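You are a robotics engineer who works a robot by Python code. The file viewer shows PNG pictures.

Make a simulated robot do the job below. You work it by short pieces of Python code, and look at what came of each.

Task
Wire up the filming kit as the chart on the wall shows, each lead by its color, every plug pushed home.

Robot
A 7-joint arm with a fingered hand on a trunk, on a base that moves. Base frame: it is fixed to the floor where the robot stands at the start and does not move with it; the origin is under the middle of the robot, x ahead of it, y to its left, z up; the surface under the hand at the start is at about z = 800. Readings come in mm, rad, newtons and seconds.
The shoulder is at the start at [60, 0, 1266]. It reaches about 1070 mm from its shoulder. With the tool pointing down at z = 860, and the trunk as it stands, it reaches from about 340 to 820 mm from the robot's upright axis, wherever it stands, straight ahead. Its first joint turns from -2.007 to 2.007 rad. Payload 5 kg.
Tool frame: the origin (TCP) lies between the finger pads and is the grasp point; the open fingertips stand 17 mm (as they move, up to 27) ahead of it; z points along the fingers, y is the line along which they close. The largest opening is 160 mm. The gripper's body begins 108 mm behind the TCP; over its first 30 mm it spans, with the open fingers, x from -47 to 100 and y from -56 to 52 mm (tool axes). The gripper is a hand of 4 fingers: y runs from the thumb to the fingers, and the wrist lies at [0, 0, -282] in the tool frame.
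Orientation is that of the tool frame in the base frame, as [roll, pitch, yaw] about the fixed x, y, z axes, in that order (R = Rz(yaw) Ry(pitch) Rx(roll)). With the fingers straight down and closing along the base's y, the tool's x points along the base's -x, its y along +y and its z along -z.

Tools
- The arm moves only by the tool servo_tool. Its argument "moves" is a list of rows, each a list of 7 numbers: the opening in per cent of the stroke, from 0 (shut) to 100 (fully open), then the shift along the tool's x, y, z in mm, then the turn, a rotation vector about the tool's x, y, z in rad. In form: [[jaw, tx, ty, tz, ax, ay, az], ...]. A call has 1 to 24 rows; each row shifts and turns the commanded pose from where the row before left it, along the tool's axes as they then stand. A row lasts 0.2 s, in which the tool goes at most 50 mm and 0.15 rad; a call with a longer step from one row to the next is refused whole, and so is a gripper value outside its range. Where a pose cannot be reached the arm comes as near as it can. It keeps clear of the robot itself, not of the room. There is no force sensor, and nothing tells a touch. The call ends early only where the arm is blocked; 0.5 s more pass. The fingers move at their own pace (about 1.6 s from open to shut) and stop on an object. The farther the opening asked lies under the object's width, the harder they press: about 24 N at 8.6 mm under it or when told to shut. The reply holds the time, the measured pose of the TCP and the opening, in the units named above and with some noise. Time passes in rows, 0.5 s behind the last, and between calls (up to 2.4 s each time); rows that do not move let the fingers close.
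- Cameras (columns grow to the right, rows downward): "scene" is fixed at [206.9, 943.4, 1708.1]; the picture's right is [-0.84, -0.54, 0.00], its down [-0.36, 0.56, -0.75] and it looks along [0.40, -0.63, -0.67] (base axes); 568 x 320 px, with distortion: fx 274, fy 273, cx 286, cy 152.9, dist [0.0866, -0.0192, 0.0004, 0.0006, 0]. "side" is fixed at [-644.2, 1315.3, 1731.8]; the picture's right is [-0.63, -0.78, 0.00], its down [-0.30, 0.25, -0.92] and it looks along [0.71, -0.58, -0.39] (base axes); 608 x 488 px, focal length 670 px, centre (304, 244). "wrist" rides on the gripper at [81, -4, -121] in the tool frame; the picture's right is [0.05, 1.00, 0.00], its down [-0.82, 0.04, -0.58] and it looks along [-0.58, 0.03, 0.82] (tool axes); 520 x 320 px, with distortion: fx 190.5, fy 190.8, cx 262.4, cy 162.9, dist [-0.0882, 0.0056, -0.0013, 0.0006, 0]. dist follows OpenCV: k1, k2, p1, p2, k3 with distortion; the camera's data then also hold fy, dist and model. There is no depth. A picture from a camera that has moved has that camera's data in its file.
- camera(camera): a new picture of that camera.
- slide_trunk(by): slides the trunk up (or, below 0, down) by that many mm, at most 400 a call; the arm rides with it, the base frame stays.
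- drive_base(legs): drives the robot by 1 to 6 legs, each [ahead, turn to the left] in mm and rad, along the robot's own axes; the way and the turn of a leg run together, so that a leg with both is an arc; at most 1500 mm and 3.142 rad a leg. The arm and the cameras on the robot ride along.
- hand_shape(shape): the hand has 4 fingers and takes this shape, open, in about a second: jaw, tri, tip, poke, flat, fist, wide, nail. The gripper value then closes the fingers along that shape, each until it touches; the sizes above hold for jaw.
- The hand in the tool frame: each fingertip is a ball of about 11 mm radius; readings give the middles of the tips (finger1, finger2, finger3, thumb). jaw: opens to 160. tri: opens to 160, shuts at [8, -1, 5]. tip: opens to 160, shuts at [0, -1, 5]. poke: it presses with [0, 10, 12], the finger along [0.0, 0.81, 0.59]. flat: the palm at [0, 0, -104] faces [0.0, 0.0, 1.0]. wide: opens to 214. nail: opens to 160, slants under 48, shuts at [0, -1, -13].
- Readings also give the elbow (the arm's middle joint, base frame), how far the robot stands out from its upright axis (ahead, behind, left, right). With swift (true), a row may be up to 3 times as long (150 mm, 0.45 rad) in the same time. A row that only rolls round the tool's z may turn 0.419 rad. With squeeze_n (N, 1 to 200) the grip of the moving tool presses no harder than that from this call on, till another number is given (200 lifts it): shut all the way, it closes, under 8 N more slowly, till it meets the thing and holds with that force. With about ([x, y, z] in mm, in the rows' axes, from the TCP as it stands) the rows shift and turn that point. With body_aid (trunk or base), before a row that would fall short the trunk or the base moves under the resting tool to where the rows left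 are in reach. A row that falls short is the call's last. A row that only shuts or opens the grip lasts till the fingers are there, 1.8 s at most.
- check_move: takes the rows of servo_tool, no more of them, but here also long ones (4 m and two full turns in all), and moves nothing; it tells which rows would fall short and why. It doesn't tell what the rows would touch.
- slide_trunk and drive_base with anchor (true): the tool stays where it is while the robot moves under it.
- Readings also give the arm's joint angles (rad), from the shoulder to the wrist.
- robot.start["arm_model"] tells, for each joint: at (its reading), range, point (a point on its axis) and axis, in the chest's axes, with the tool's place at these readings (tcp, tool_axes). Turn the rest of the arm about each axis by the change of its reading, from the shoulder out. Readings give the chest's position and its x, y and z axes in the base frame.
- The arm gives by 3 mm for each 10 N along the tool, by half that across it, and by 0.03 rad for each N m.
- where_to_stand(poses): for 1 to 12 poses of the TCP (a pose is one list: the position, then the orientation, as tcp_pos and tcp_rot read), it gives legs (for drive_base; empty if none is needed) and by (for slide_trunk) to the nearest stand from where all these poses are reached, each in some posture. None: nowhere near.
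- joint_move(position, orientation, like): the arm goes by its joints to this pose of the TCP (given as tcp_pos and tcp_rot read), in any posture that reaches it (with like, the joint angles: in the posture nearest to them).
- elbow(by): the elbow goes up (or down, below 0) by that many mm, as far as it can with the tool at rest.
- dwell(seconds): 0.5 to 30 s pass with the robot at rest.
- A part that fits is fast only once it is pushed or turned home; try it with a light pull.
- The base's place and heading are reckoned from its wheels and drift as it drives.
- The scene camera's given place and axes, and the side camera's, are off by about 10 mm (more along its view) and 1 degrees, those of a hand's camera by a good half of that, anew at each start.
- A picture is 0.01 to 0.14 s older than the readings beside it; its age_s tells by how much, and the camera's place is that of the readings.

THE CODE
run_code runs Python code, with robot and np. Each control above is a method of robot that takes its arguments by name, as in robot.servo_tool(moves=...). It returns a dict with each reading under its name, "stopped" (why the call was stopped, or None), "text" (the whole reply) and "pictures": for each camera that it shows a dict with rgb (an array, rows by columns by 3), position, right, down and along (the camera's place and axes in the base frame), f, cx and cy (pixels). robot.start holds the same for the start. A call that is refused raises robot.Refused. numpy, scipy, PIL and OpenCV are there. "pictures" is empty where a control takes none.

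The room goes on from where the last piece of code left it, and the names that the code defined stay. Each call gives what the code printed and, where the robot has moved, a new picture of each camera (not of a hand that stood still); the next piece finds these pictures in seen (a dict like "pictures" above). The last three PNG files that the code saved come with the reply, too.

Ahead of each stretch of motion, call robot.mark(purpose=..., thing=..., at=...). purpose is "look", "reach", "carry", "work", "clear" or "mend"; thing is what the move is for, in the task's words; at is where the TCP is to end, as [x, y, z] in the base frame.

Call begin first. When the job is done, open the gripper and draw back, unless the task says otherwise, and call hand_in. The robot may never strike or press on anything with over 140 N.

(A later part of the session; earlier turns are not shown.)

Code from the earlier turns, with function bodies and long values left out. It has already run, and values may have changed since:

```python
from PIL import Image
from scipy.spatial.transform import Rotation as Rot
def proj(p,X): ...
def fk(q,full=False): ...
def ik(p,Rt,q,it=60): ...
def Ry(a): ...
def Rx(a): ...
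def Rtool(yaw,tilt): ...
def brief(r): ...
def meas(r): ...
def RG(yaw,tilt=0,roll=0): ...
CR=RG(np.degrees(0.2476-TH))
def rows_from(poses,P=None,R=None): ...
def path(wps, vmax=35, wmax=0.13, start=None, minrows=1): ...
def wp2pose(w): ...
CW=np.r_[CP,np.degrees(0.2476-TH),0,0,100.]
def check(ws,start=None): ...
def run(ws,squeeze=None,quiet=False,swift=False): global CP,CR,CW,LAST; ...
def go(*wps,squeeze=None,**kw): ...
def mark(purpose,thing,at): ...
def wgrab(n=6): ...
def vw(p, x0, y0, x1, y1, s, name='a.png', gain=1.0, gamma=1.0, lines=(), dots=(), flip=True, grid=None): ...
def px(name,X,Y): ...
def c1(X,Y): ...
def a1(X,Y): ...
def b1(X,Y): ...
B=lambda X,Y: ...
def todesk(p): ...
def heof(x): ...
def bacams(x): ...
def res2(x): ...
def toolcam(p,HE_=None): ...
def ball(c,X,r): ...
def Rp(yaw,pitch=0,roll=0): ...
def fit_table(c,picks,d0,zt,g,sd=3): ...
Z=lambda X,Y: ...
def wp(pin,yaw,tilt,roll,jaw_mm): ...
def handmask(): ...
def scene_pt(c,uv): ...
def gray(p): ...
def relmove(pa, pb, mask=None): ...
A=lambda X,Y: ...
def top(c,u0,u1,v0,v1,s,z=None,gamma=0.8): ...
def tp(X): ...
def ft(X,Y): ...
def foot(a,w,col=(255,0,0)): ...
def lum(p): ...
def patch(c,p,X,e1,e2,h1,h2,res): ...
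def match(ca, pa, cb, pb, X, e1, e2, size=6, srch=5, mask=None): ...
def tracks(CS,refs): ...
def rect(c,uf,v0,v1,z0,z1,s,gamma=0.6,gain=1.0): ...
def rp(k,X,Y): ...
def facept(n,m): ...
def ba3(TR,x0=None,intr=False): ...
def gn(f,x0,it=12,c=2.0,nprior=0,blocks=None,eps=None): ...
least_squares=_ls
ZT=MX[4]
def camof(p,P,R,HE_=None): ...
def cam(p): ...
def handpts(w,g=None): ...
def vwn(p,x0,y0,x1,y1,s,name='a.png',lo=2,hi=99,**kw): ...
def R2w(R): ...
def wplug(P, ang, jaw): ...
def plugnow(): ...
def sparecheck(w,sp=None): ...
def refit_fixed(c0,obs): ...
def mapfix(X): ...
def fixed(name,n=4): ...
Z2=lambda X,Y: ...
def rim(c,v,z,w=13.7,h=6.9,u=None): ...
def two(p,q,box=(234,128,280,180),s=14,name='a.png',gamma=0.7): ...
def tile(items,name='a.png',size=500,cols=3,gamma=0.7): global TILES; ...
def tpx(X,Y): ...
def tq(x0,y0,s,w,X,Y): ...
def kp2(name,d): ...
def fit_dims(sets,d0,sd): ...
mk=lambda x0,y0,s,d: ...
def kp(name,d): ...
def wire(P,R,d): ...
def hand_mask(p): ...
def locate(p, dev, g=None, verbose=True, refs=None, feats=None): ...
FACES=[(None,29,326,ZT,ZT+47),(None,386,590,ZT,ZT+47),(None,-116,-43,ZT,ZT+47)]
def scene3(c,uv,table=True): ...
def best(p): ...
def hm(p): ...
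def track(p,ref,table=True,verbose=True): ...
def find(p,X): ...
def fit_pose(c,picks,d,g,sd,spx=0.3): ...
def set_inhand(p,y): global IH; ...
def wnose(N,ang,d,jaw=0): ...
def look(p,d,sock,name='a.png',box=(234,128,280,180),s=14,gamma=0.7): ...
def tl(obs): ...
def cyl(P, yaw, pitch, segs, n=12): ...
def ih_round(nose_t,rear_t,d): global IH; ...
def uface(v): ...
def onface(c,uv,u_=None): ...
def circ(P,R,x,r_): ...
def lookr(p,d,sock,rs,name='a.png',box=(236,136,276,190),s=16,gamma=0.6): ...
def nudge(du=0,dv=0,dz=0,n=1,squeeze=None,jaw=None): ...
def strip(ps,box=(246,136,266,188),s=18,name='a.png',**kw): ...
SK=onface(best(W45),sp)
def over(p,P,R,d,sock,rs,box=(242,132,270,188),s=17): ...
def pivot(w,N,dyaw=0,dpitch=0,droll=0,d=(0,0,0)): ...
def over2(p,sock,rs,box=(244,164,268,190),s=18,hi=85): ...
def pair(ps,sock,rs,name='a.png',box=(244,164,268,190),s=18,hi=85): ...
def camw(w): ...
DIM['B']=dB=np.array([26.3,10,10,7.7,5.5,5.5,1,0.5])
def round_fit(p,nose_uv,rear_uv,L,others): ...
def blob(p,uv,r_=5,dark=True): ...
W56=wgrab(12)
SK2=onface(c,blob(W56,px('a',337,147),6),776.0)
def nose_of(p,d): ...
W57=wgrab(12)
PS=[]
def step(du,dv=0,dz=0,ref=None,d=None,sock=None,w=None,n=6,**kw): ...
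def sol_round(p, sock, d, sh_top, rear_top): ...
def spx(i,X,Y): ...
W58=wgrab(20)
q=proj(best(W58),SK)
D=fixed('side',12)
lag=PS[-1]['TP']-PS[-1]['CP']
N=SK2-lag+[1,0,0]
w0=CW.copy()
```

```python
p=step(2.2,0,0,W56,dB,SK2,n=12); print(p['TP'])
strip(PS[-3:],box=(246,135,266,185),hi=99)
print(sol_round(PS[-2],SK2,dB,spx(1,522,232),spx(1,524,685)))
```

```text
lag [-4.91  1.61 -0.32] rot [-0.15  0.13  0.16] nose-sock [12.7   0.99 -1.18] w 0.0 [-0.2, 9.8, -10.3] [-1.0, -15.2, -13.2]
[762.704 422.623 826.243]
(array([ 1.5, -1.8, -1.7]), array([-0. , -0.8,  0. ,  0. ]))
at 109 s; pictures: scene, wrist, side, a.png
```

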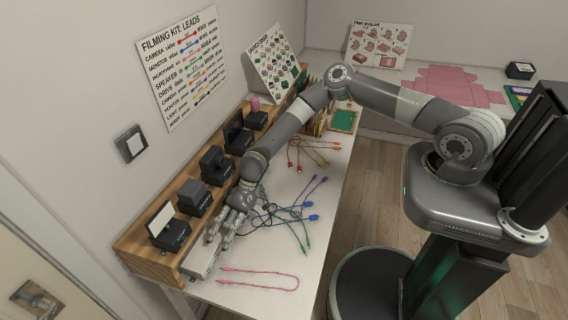

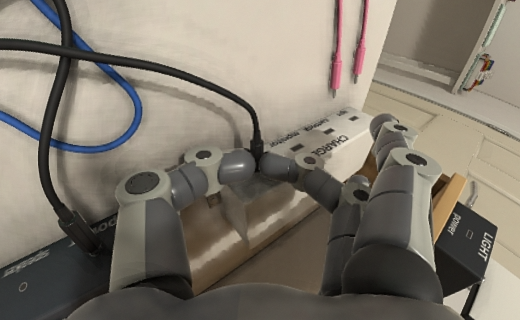

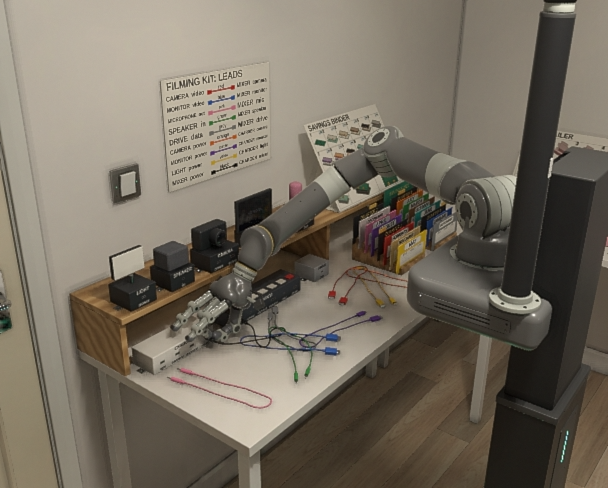

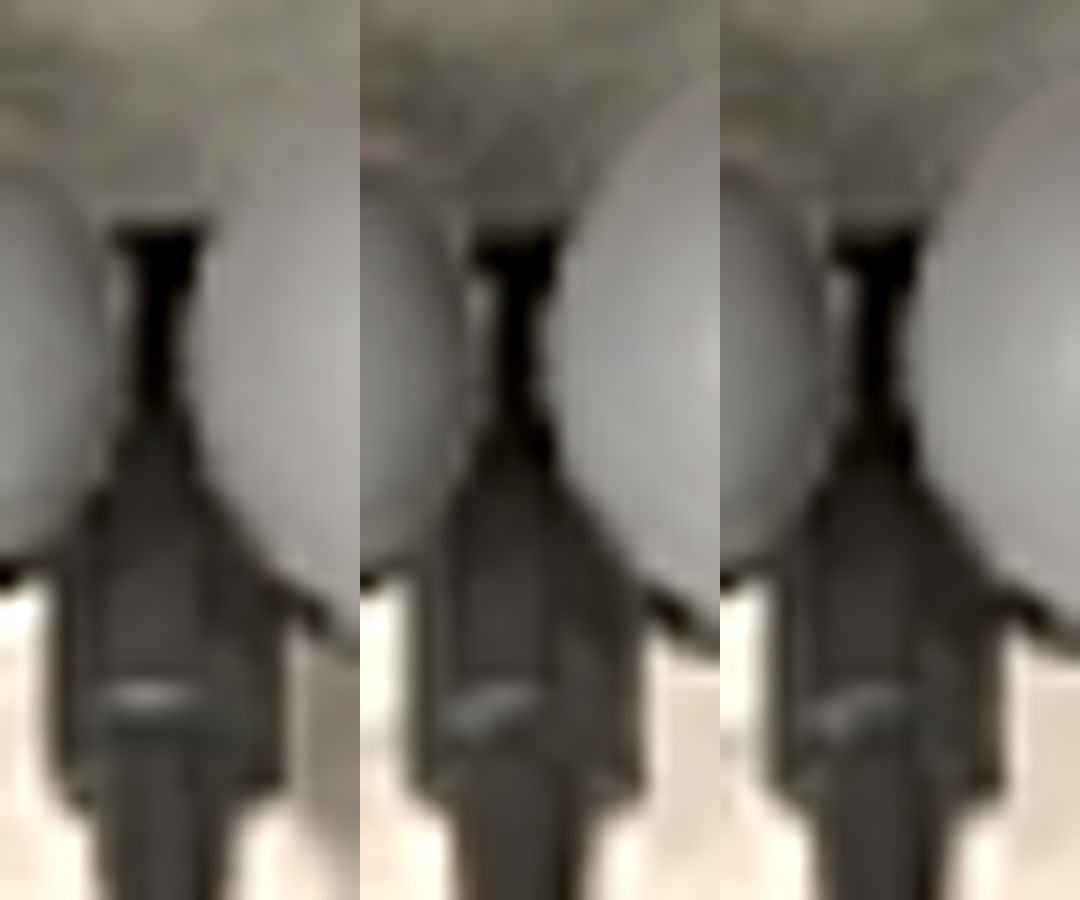

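```python
def release(jaw=20,lag=None):
    lag=(PS[-1]['TP']-PS[-1]['CP'])*[1,0.3,0.5] if lag is None else np.array(lag)
    w0=CW.copy(); w0[:3]+=lag; w1=w0.copy(); w1[6]=jaw/1.6
    return run([w0,w1],squeeze=200,quiet=True)
mark('clear','black plug in CHARGER mixer',[735,400,850])
release()
wa=CW+np.r_[CR@[8,0,-22],0,0,0,0]
mark('reach','first black plug, to press it home',[733,299,830])
ws=path([wa,wp([728,350,858],4,12,20,20),wp([729,297,843],7,12,14,20)],vmax=30); print(check(ws)[:100])
r=run(ws)
W59=wgrab(12); c=best(W59)
vw(W59,0,0,520,320,2.5,'c.png',gamma=0.7)
vwn(W59,225,130,290,215,13,'a.png',gamma=0.6,lines=[(proj(c,circ(SK,np.eye(3),x,r_)),(0,255,0)) for x,r_ in ((0,3.9),(-5,5),(-31.3,5))]);
```

```text
every row is in reach
fingertips at the last pose, as now bent (base frame): [[572.0, 560.0, 868.0],
t 112.4 cmd [731.1 301.3 831.2   7.   12.   14.   12.5] err [-1.3  1.   1.2] [0.16 0.08 0.25] w 20.9 q [ 0.43  1.11  0.57  1.76 -0.88  0.34 -1.16] tips [-0.1, 20.7, -12.0] [0.5, -23.7, -14.0]
at 112 s; pictures: scene, wrist, side, c.png, a.png
```

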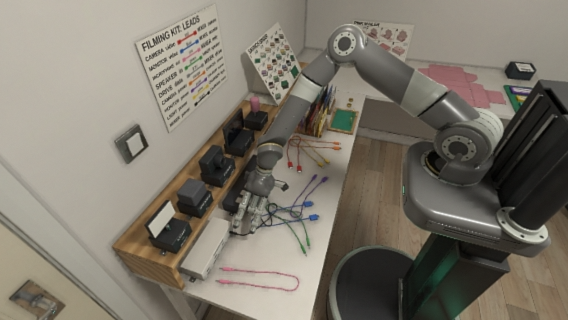

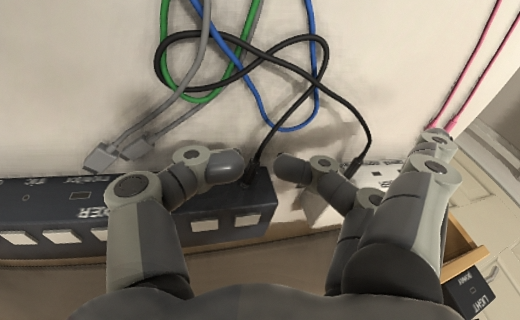

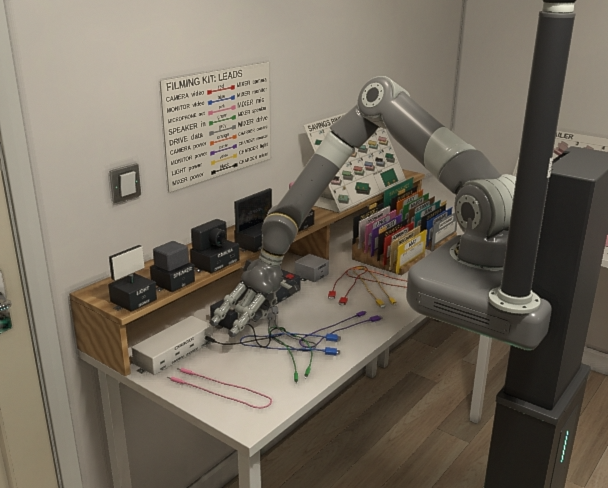

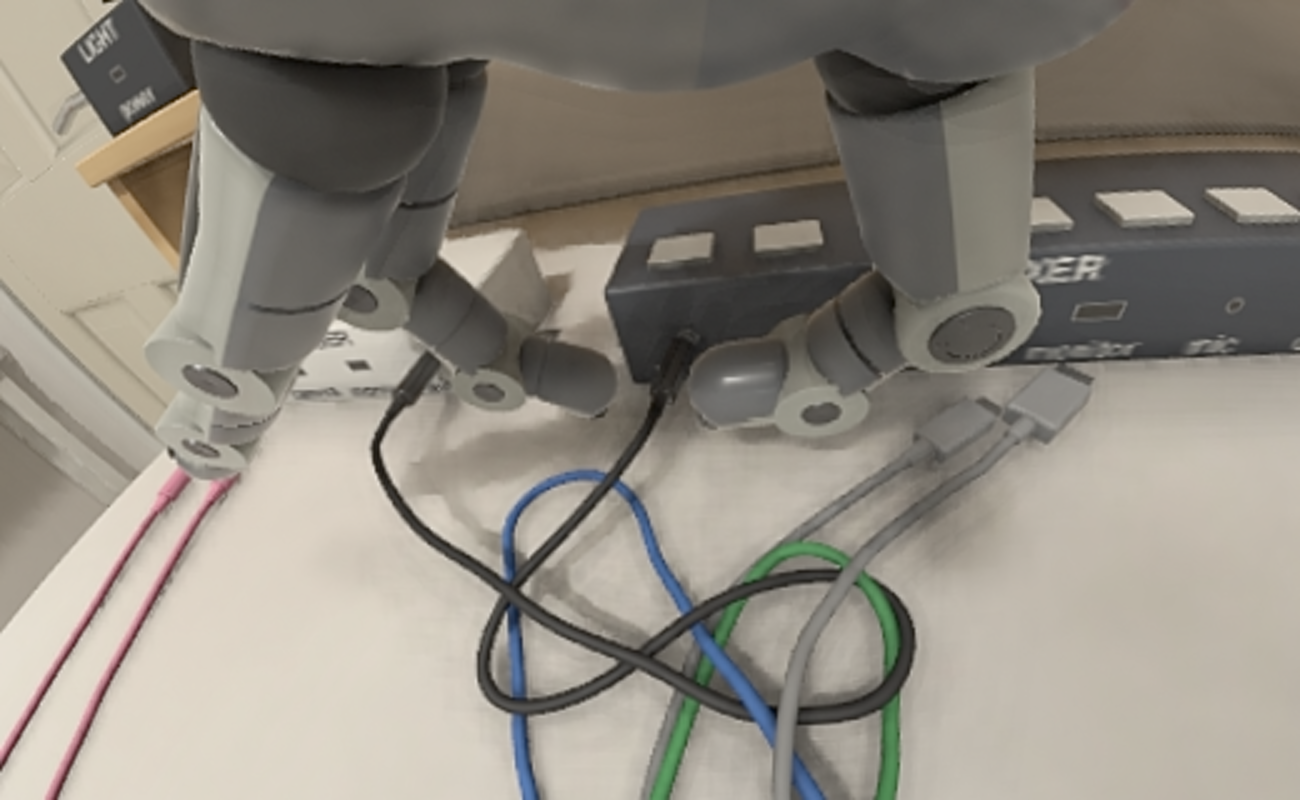

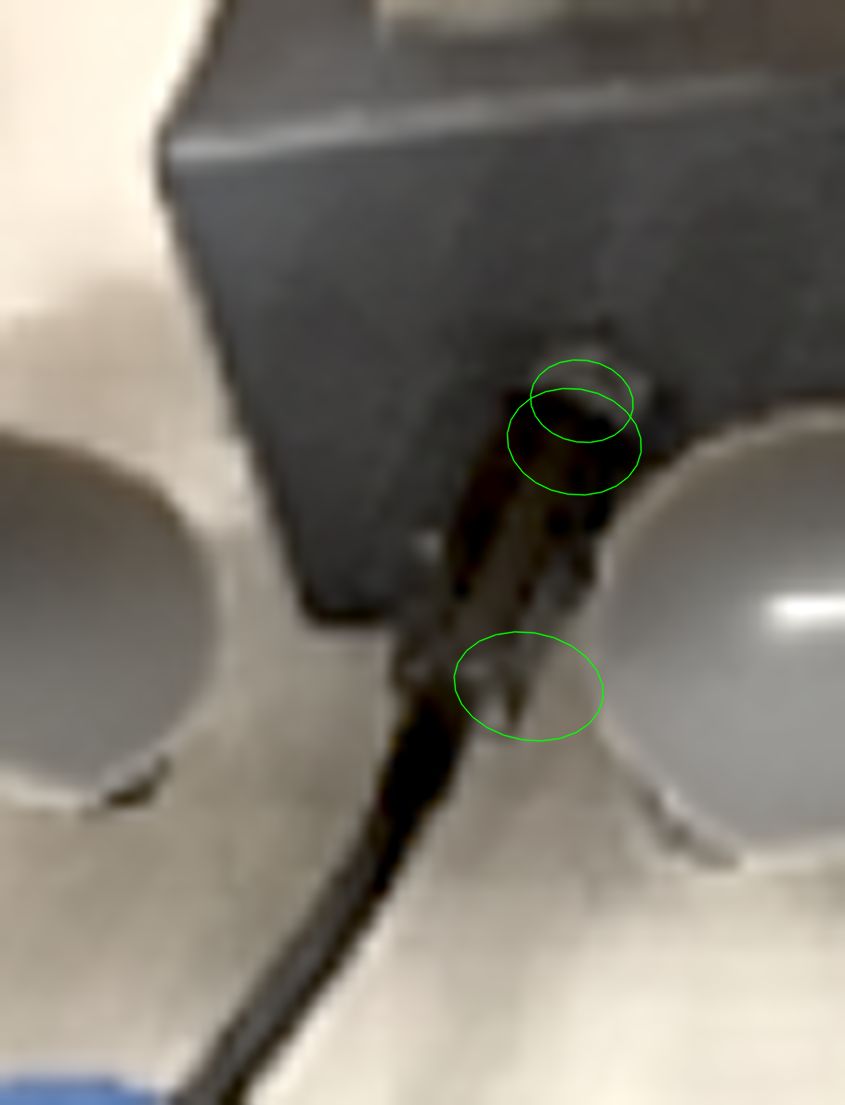

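```python
PINC=np.array([0,-2.3,-12.0]); PIN=PINC.copy()
FACES[0]=(774.8,29,326,ZT,ZT+47)
SKp=onface(c,px('a',590,395),774.8); print(SKp)
ws=path([wp([731,299.5,831],7,12,14,20),wp([733,299,825.0],7,12,14,20)],vmax=12)
w=wp([733.5,296,825.0],7,12,14,0)
mark('work','press first black plug home',[749,299,813])
r=run(ws+[w,w],squeeze=24); print(r['fingertips'],sparecheck(CW))
W60=wgrab(12); c=track(W60,W59)
vwn(W60,225,120,290,205,13,'a.png',gamma=0.6,lines=[(proj(c,circ(SKp,np.eye(3),x,r_)),(0,255,0)) for x,r_ in ((0,3.9),(-5,5),(-31.3,5))])
D=fixed('side',12); vwn(D,205,295,275,355,16,'c.png',flip=False,gamma=0.7);
```

```text
[774.314 294.849 826.26 ]
t 113.9 cmd [735.4 301.3 814.2   7.   12.   14.    0. ] err [-0.9  0.3 -0.4] [0.1  0.19 0.24] w 4.1 q [ 0.41  1.15  0.55  1.72 -0.89  0.33 -1.16] tips [0.1, 12.6, -11.4] [-0.1, -15.0, -14.4]
[[30.1, 124.9, -15.7], [0.1, 12.6, -11.4], [-30.4, 124.7, -15.2], [-0.1, -15.0, -14.4]] [array([747.6, 419.6, 864.9]), array([688.4, 415.5, 853.2])]
track [0.17 0.21 0.03] [0.07 0.17 0.1 ] sd [0.08 0.06 0.1 ] n 21 60 res 0.09
at 114 s; pictures: scene, wrist, side, a.png, c.png
```

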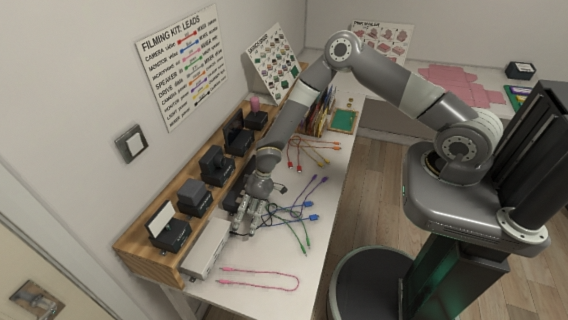

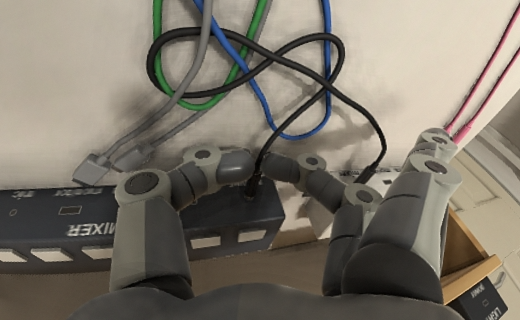

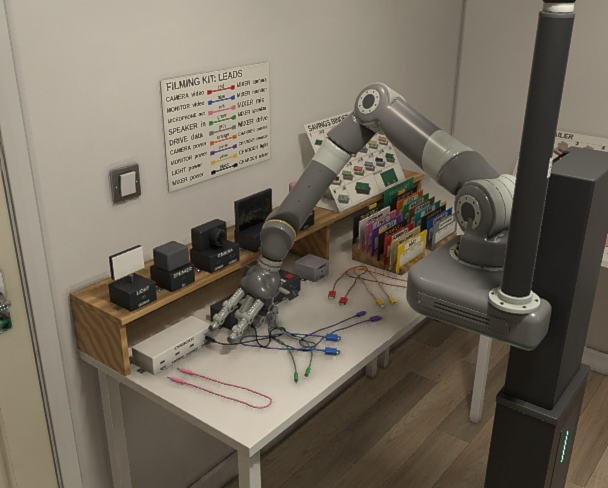

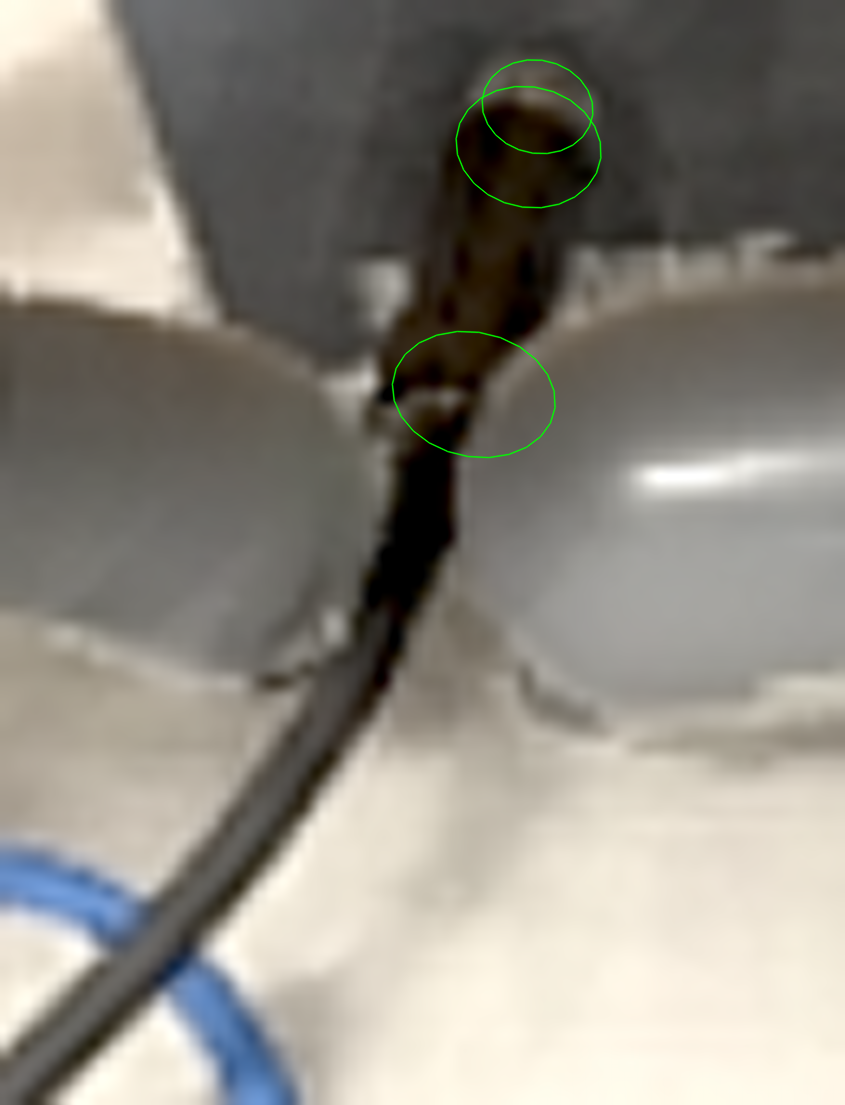

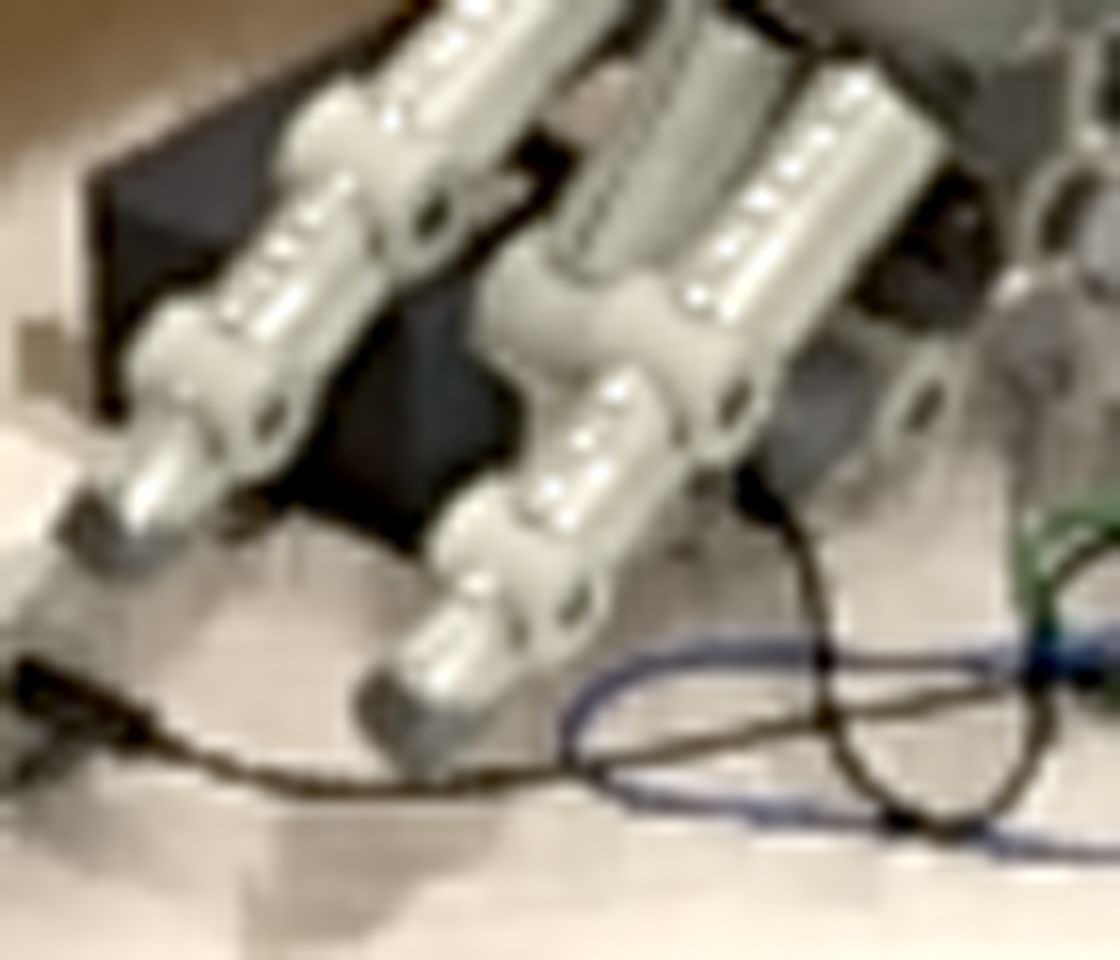

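```python
w0=CW.copy()
r=run([w0,w0+[0.5,-0.7,1.5,0,0,0,0],w0+[1.5,-1.5,3,0,0,0,0]]); print(r['fingertips'],sparecheck(CW))
W61=wgrab(12); c=track(W61,W59)
vwn(W61,225,120,290,205,13,'a.png',gamma=0.6,lines=[(proj(c,circ(SKp,np.eye(3),x,r_)),(0,255,0)) for x,r_ in ((0,3.9),(-5,5),(-31.3,5))]);
```

```text
t 115.0 cmd [736.9 299.8 817.2   7.   12.   14.    0. ] err [-3.2  0.7  0.3] [0.1  0.19 0.18] w 0.0 q [ 0.42  1.14  0.56  1.72 -0.88  0.34 -1.17] tips [-0.2, 9.0, -11.6] [0.7, -14.5, -14.7]
[[29.4, 104.3, 0.0], [-0.2, 9.0, -11.6], [-29.6, 105.2, 0.1], [0.7, -14.5, -14.7]] [array([753.4, 403.2, 848.5]), array([695.8, 398.2, 836.5])]
track [-1.35  0.66  0.27] [0.09 0.17 0.12] sd [0.11 0.07 0.2 ] n 19 59 res 0.1
at 115 s; pictures: scene, wrist, side, a.png
```

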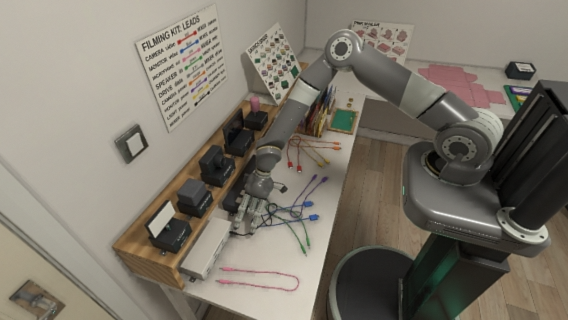

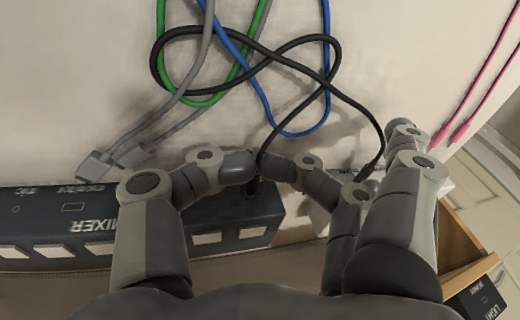

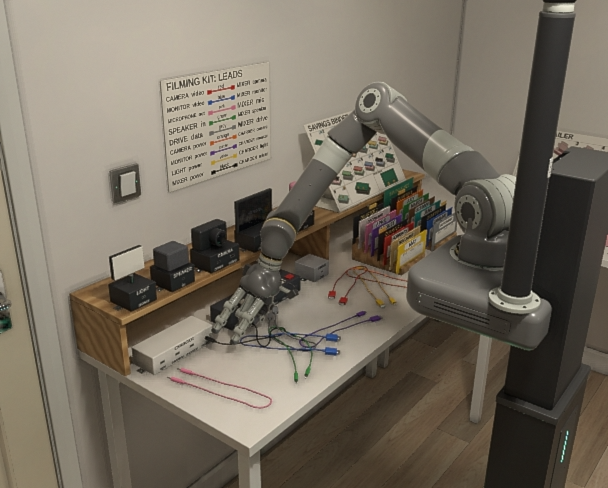

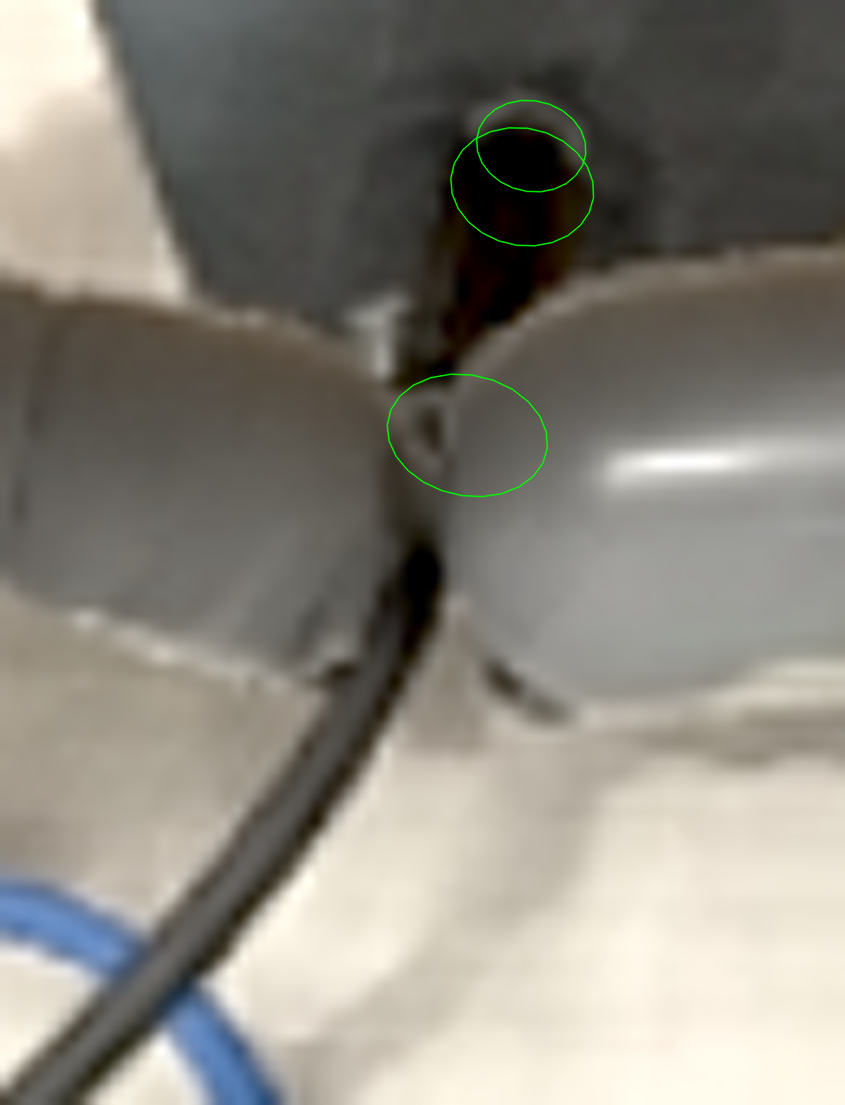

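```python
def ram(ref,steps,dv=0,dz=0,maxlag=7.5,n=6):
    out=[]
    for i,du in enumerate(steps):
        r=run([CW+np.r_[du,dv if i==0 else 0,dz if i==0 else 0,0,0,0,0]],quiet=True); p=wgrab(n); track(p,ref,verbose=False); PS.append(p); out.append(p)
        lag=p['TP']-p['CP']; print('TP',p['TP'].round(2),'lag',lag.round(2),'rot',np.degrees(Rot.from_matrix(p['TR']@p['CR'].T).as_rotvec()).round(2),'w',r['gripper_width'],r['fingertips'][1][1],r['fingertips'][3][1])
        if lag[0]<-maxlag: break
    return out
print(W61['TP'])
o=ram(W59,[2.5,2.5,2.5,2.5],dv=-0.7,dz=0.7,maxlag=6)
p=o[-1]; c=best(p)
a=[vwn(q,232,140,272,205,11,None,gamma=0.6,lines=[(proj(best(q),circ(SKp,np.eye(3),x,r_)),(0,255,0)) for x,r_ in ((0,5),(-26.3,5))]) for q in o]
Image.fromarray(np.hstack(a)).save('a.png')
```

```text
[735.505 300.495 817.433]
TP [736.33 299.68 818.05] lag [-3.03  0.54  0.18] rot [0.12 0.19 0.09] w 0.0 9.0 -12.1
TP [737.67 299.49 817.27] lag [-4.19  0.35 -0.6 ] rot [ 0.07  0.26 -0.01] w 0.0 9.0 -12.1
TP [738.6  298.9  817.54] lag [-5.76 -0.24 -0.33] rot [ 0.05  0.32 -0.04] w 0.0 9.0 -12.1
TP [742.18 299.46 817.49] lag [-4.68  0.32 -0.38] rot [ 0.06  0.33 -0.02] w 0.0 9.0 -12.1
at 117 s; pictures: scene, wrist, side, a.png
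```

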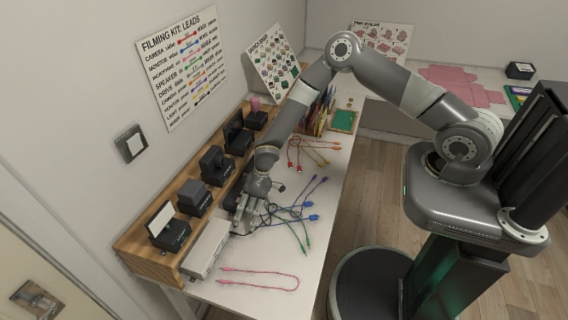

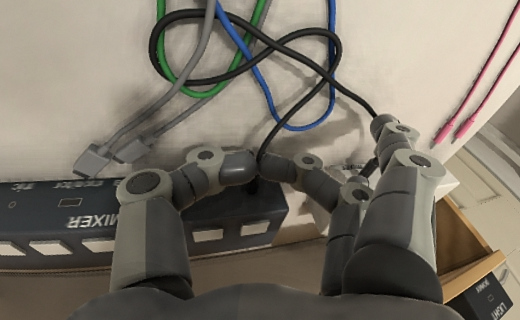

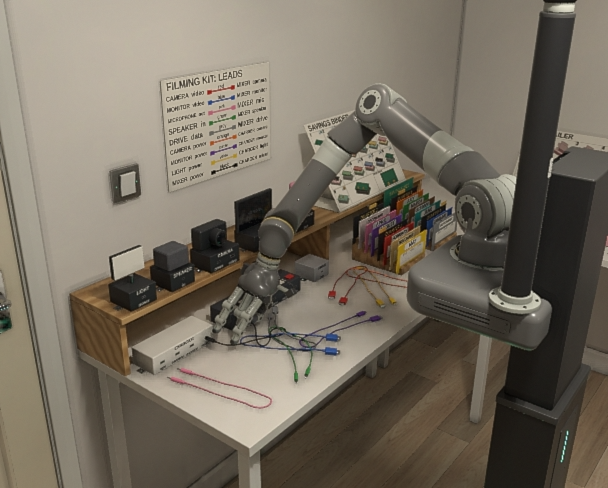

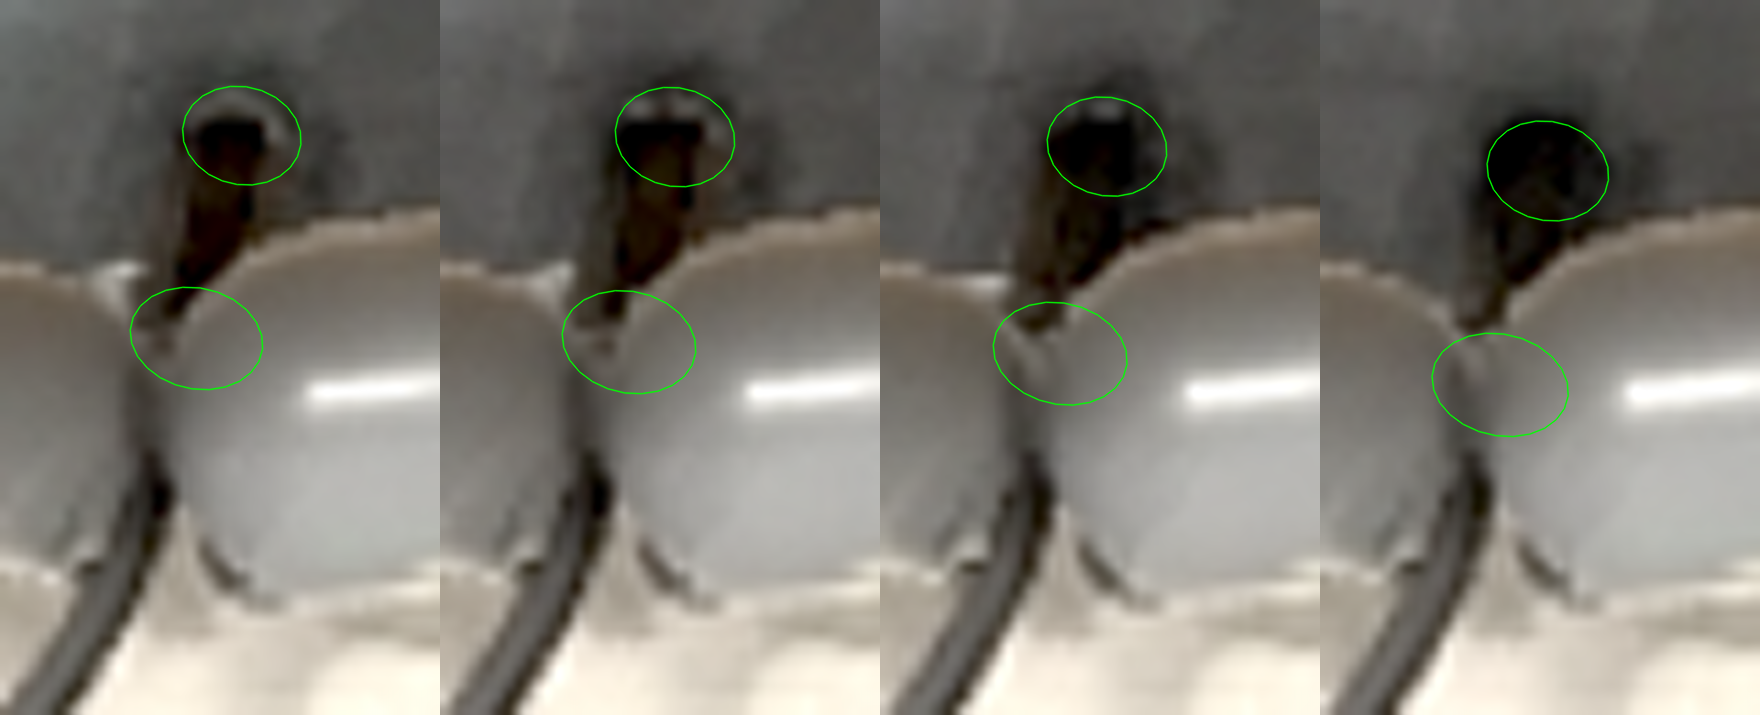

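```python
o=ram(W59,[2.2],n=12)
p=o[-1]
q=proj(best(p),SK2); print(q)
vwn(p,q[0]-25,q[1]-30,q[0]+30,q[1]+20,16,'b.png',gamma=0.7)
D=fixed('side',16); vwn(D,195,322,230,352,30,'c.png',flip=False,gamma=0.8,lines=[(proj(D,circ(SK2,np.eye(3),x,5)),(0,255,0)) for x in (0,-26.3)])
a=[vwn(q,232,140,272,205,13,None,gamma=0.6,lines=L) for q in o for L in ([],[(proj(best(q),circ(SKp,np.eye(3),x,r_)),(0,255,0)) for x,r_ in ((0,5),(-26.3,5))])]
Image.fromarray(np.hstack(a)).save('a.png')
```

```text
TP [742.34 299.42 817.36] lag [-6.72  0.28 -0.51] rot [ 0.06  0.33 -0.05] w 0.0 9.0 -12.1
[360.109 178.731]
at 117 s; pictures: scene, wrist, side, b.png, c.png, a.png
```

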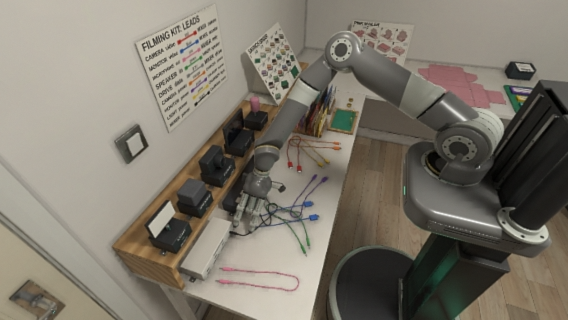

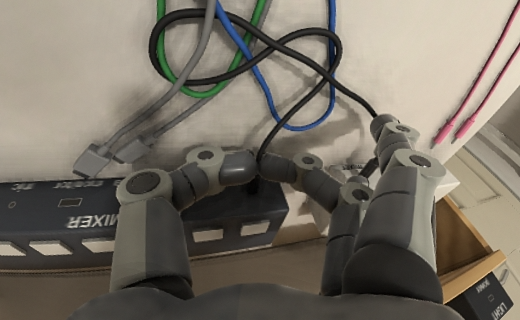

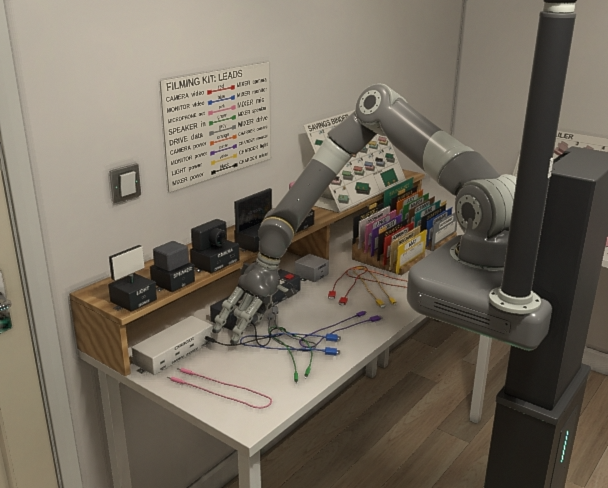

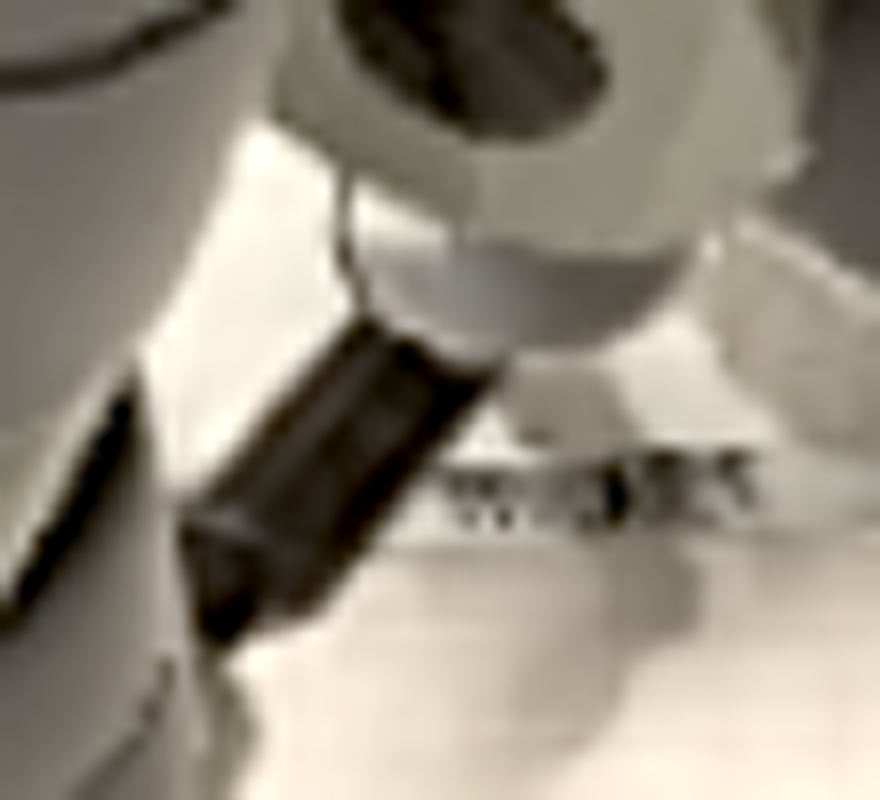

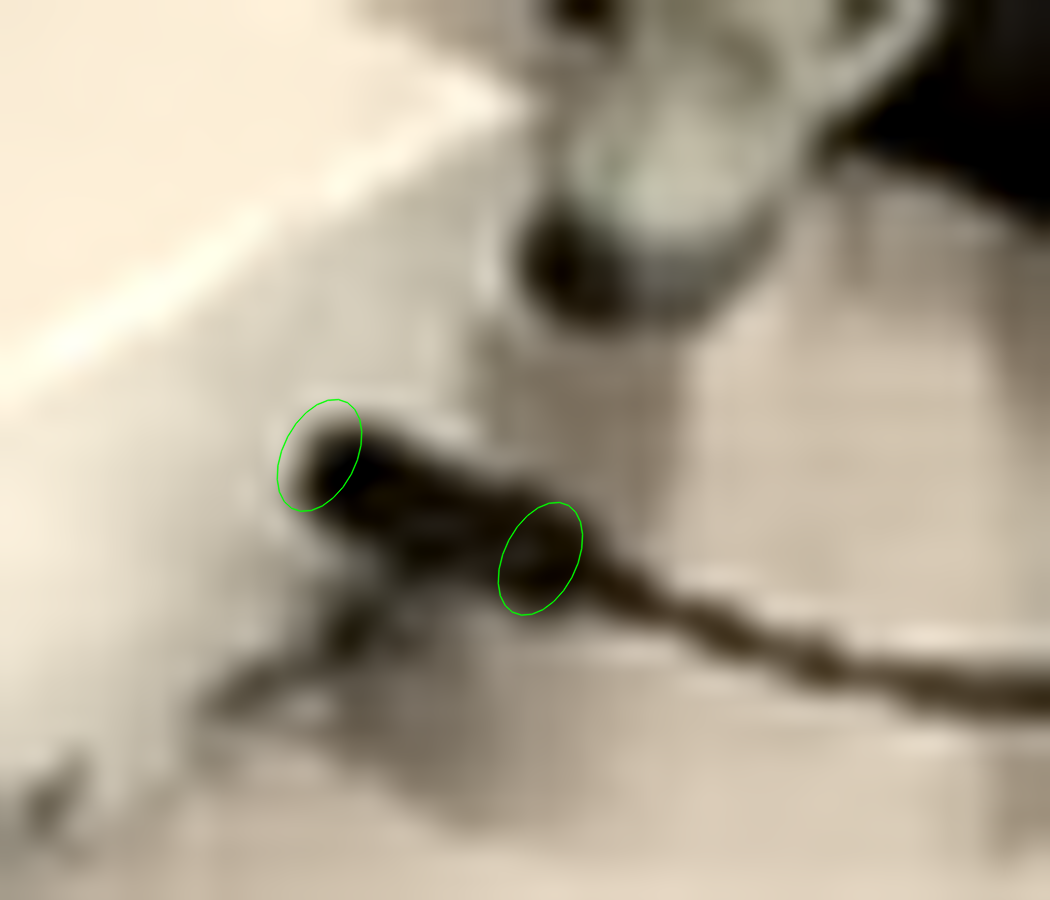

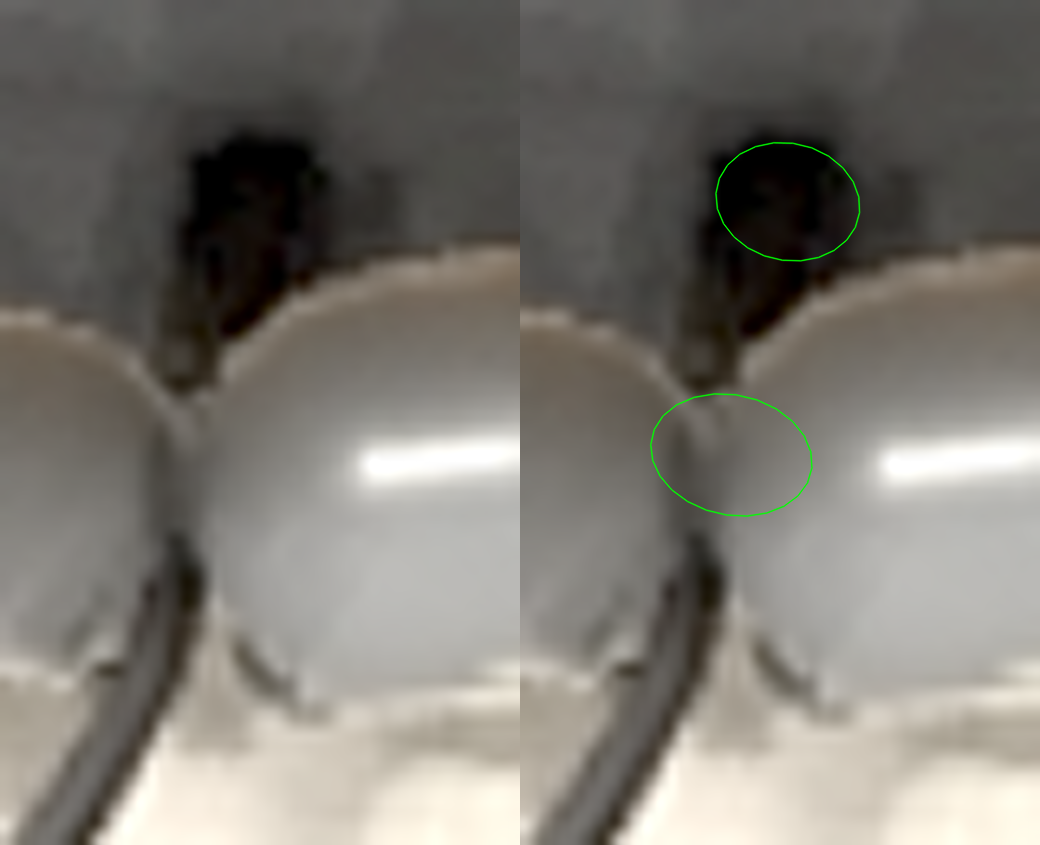

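```python
tp=PS[-1]['TP'].copy()
r=run([CW+[-4,0,0,0,0,0,0],CW+[-8.2,0,-0.3,0,0,0,0]],quiet=True); p=wgrab(6); track(p,W59); PS.append(p); print('moved',(p['TP']-tp).round(2))
mark('clear','black plug in MIXER power',[715,300,850])
release(lag=[1.2,0,0])
S=fixed('scene',12); D=fixed('side',12)
Image.fromarray(top(S,420,790,-260,460,2.2)).save('a.png'); Image.fromarray(top(D,420,790,-260,460,2.2)).save('b.png')
```

```text
track [0.34 0.53 0.51] [0.13 0.08 0.08] sd [0.13 0.07 0.2 ] n 19 51 res 0.11
moved [-1.14  0.26  0.72]
at 119 s; pictures: scene, wrist, side, a.png, b.png
```

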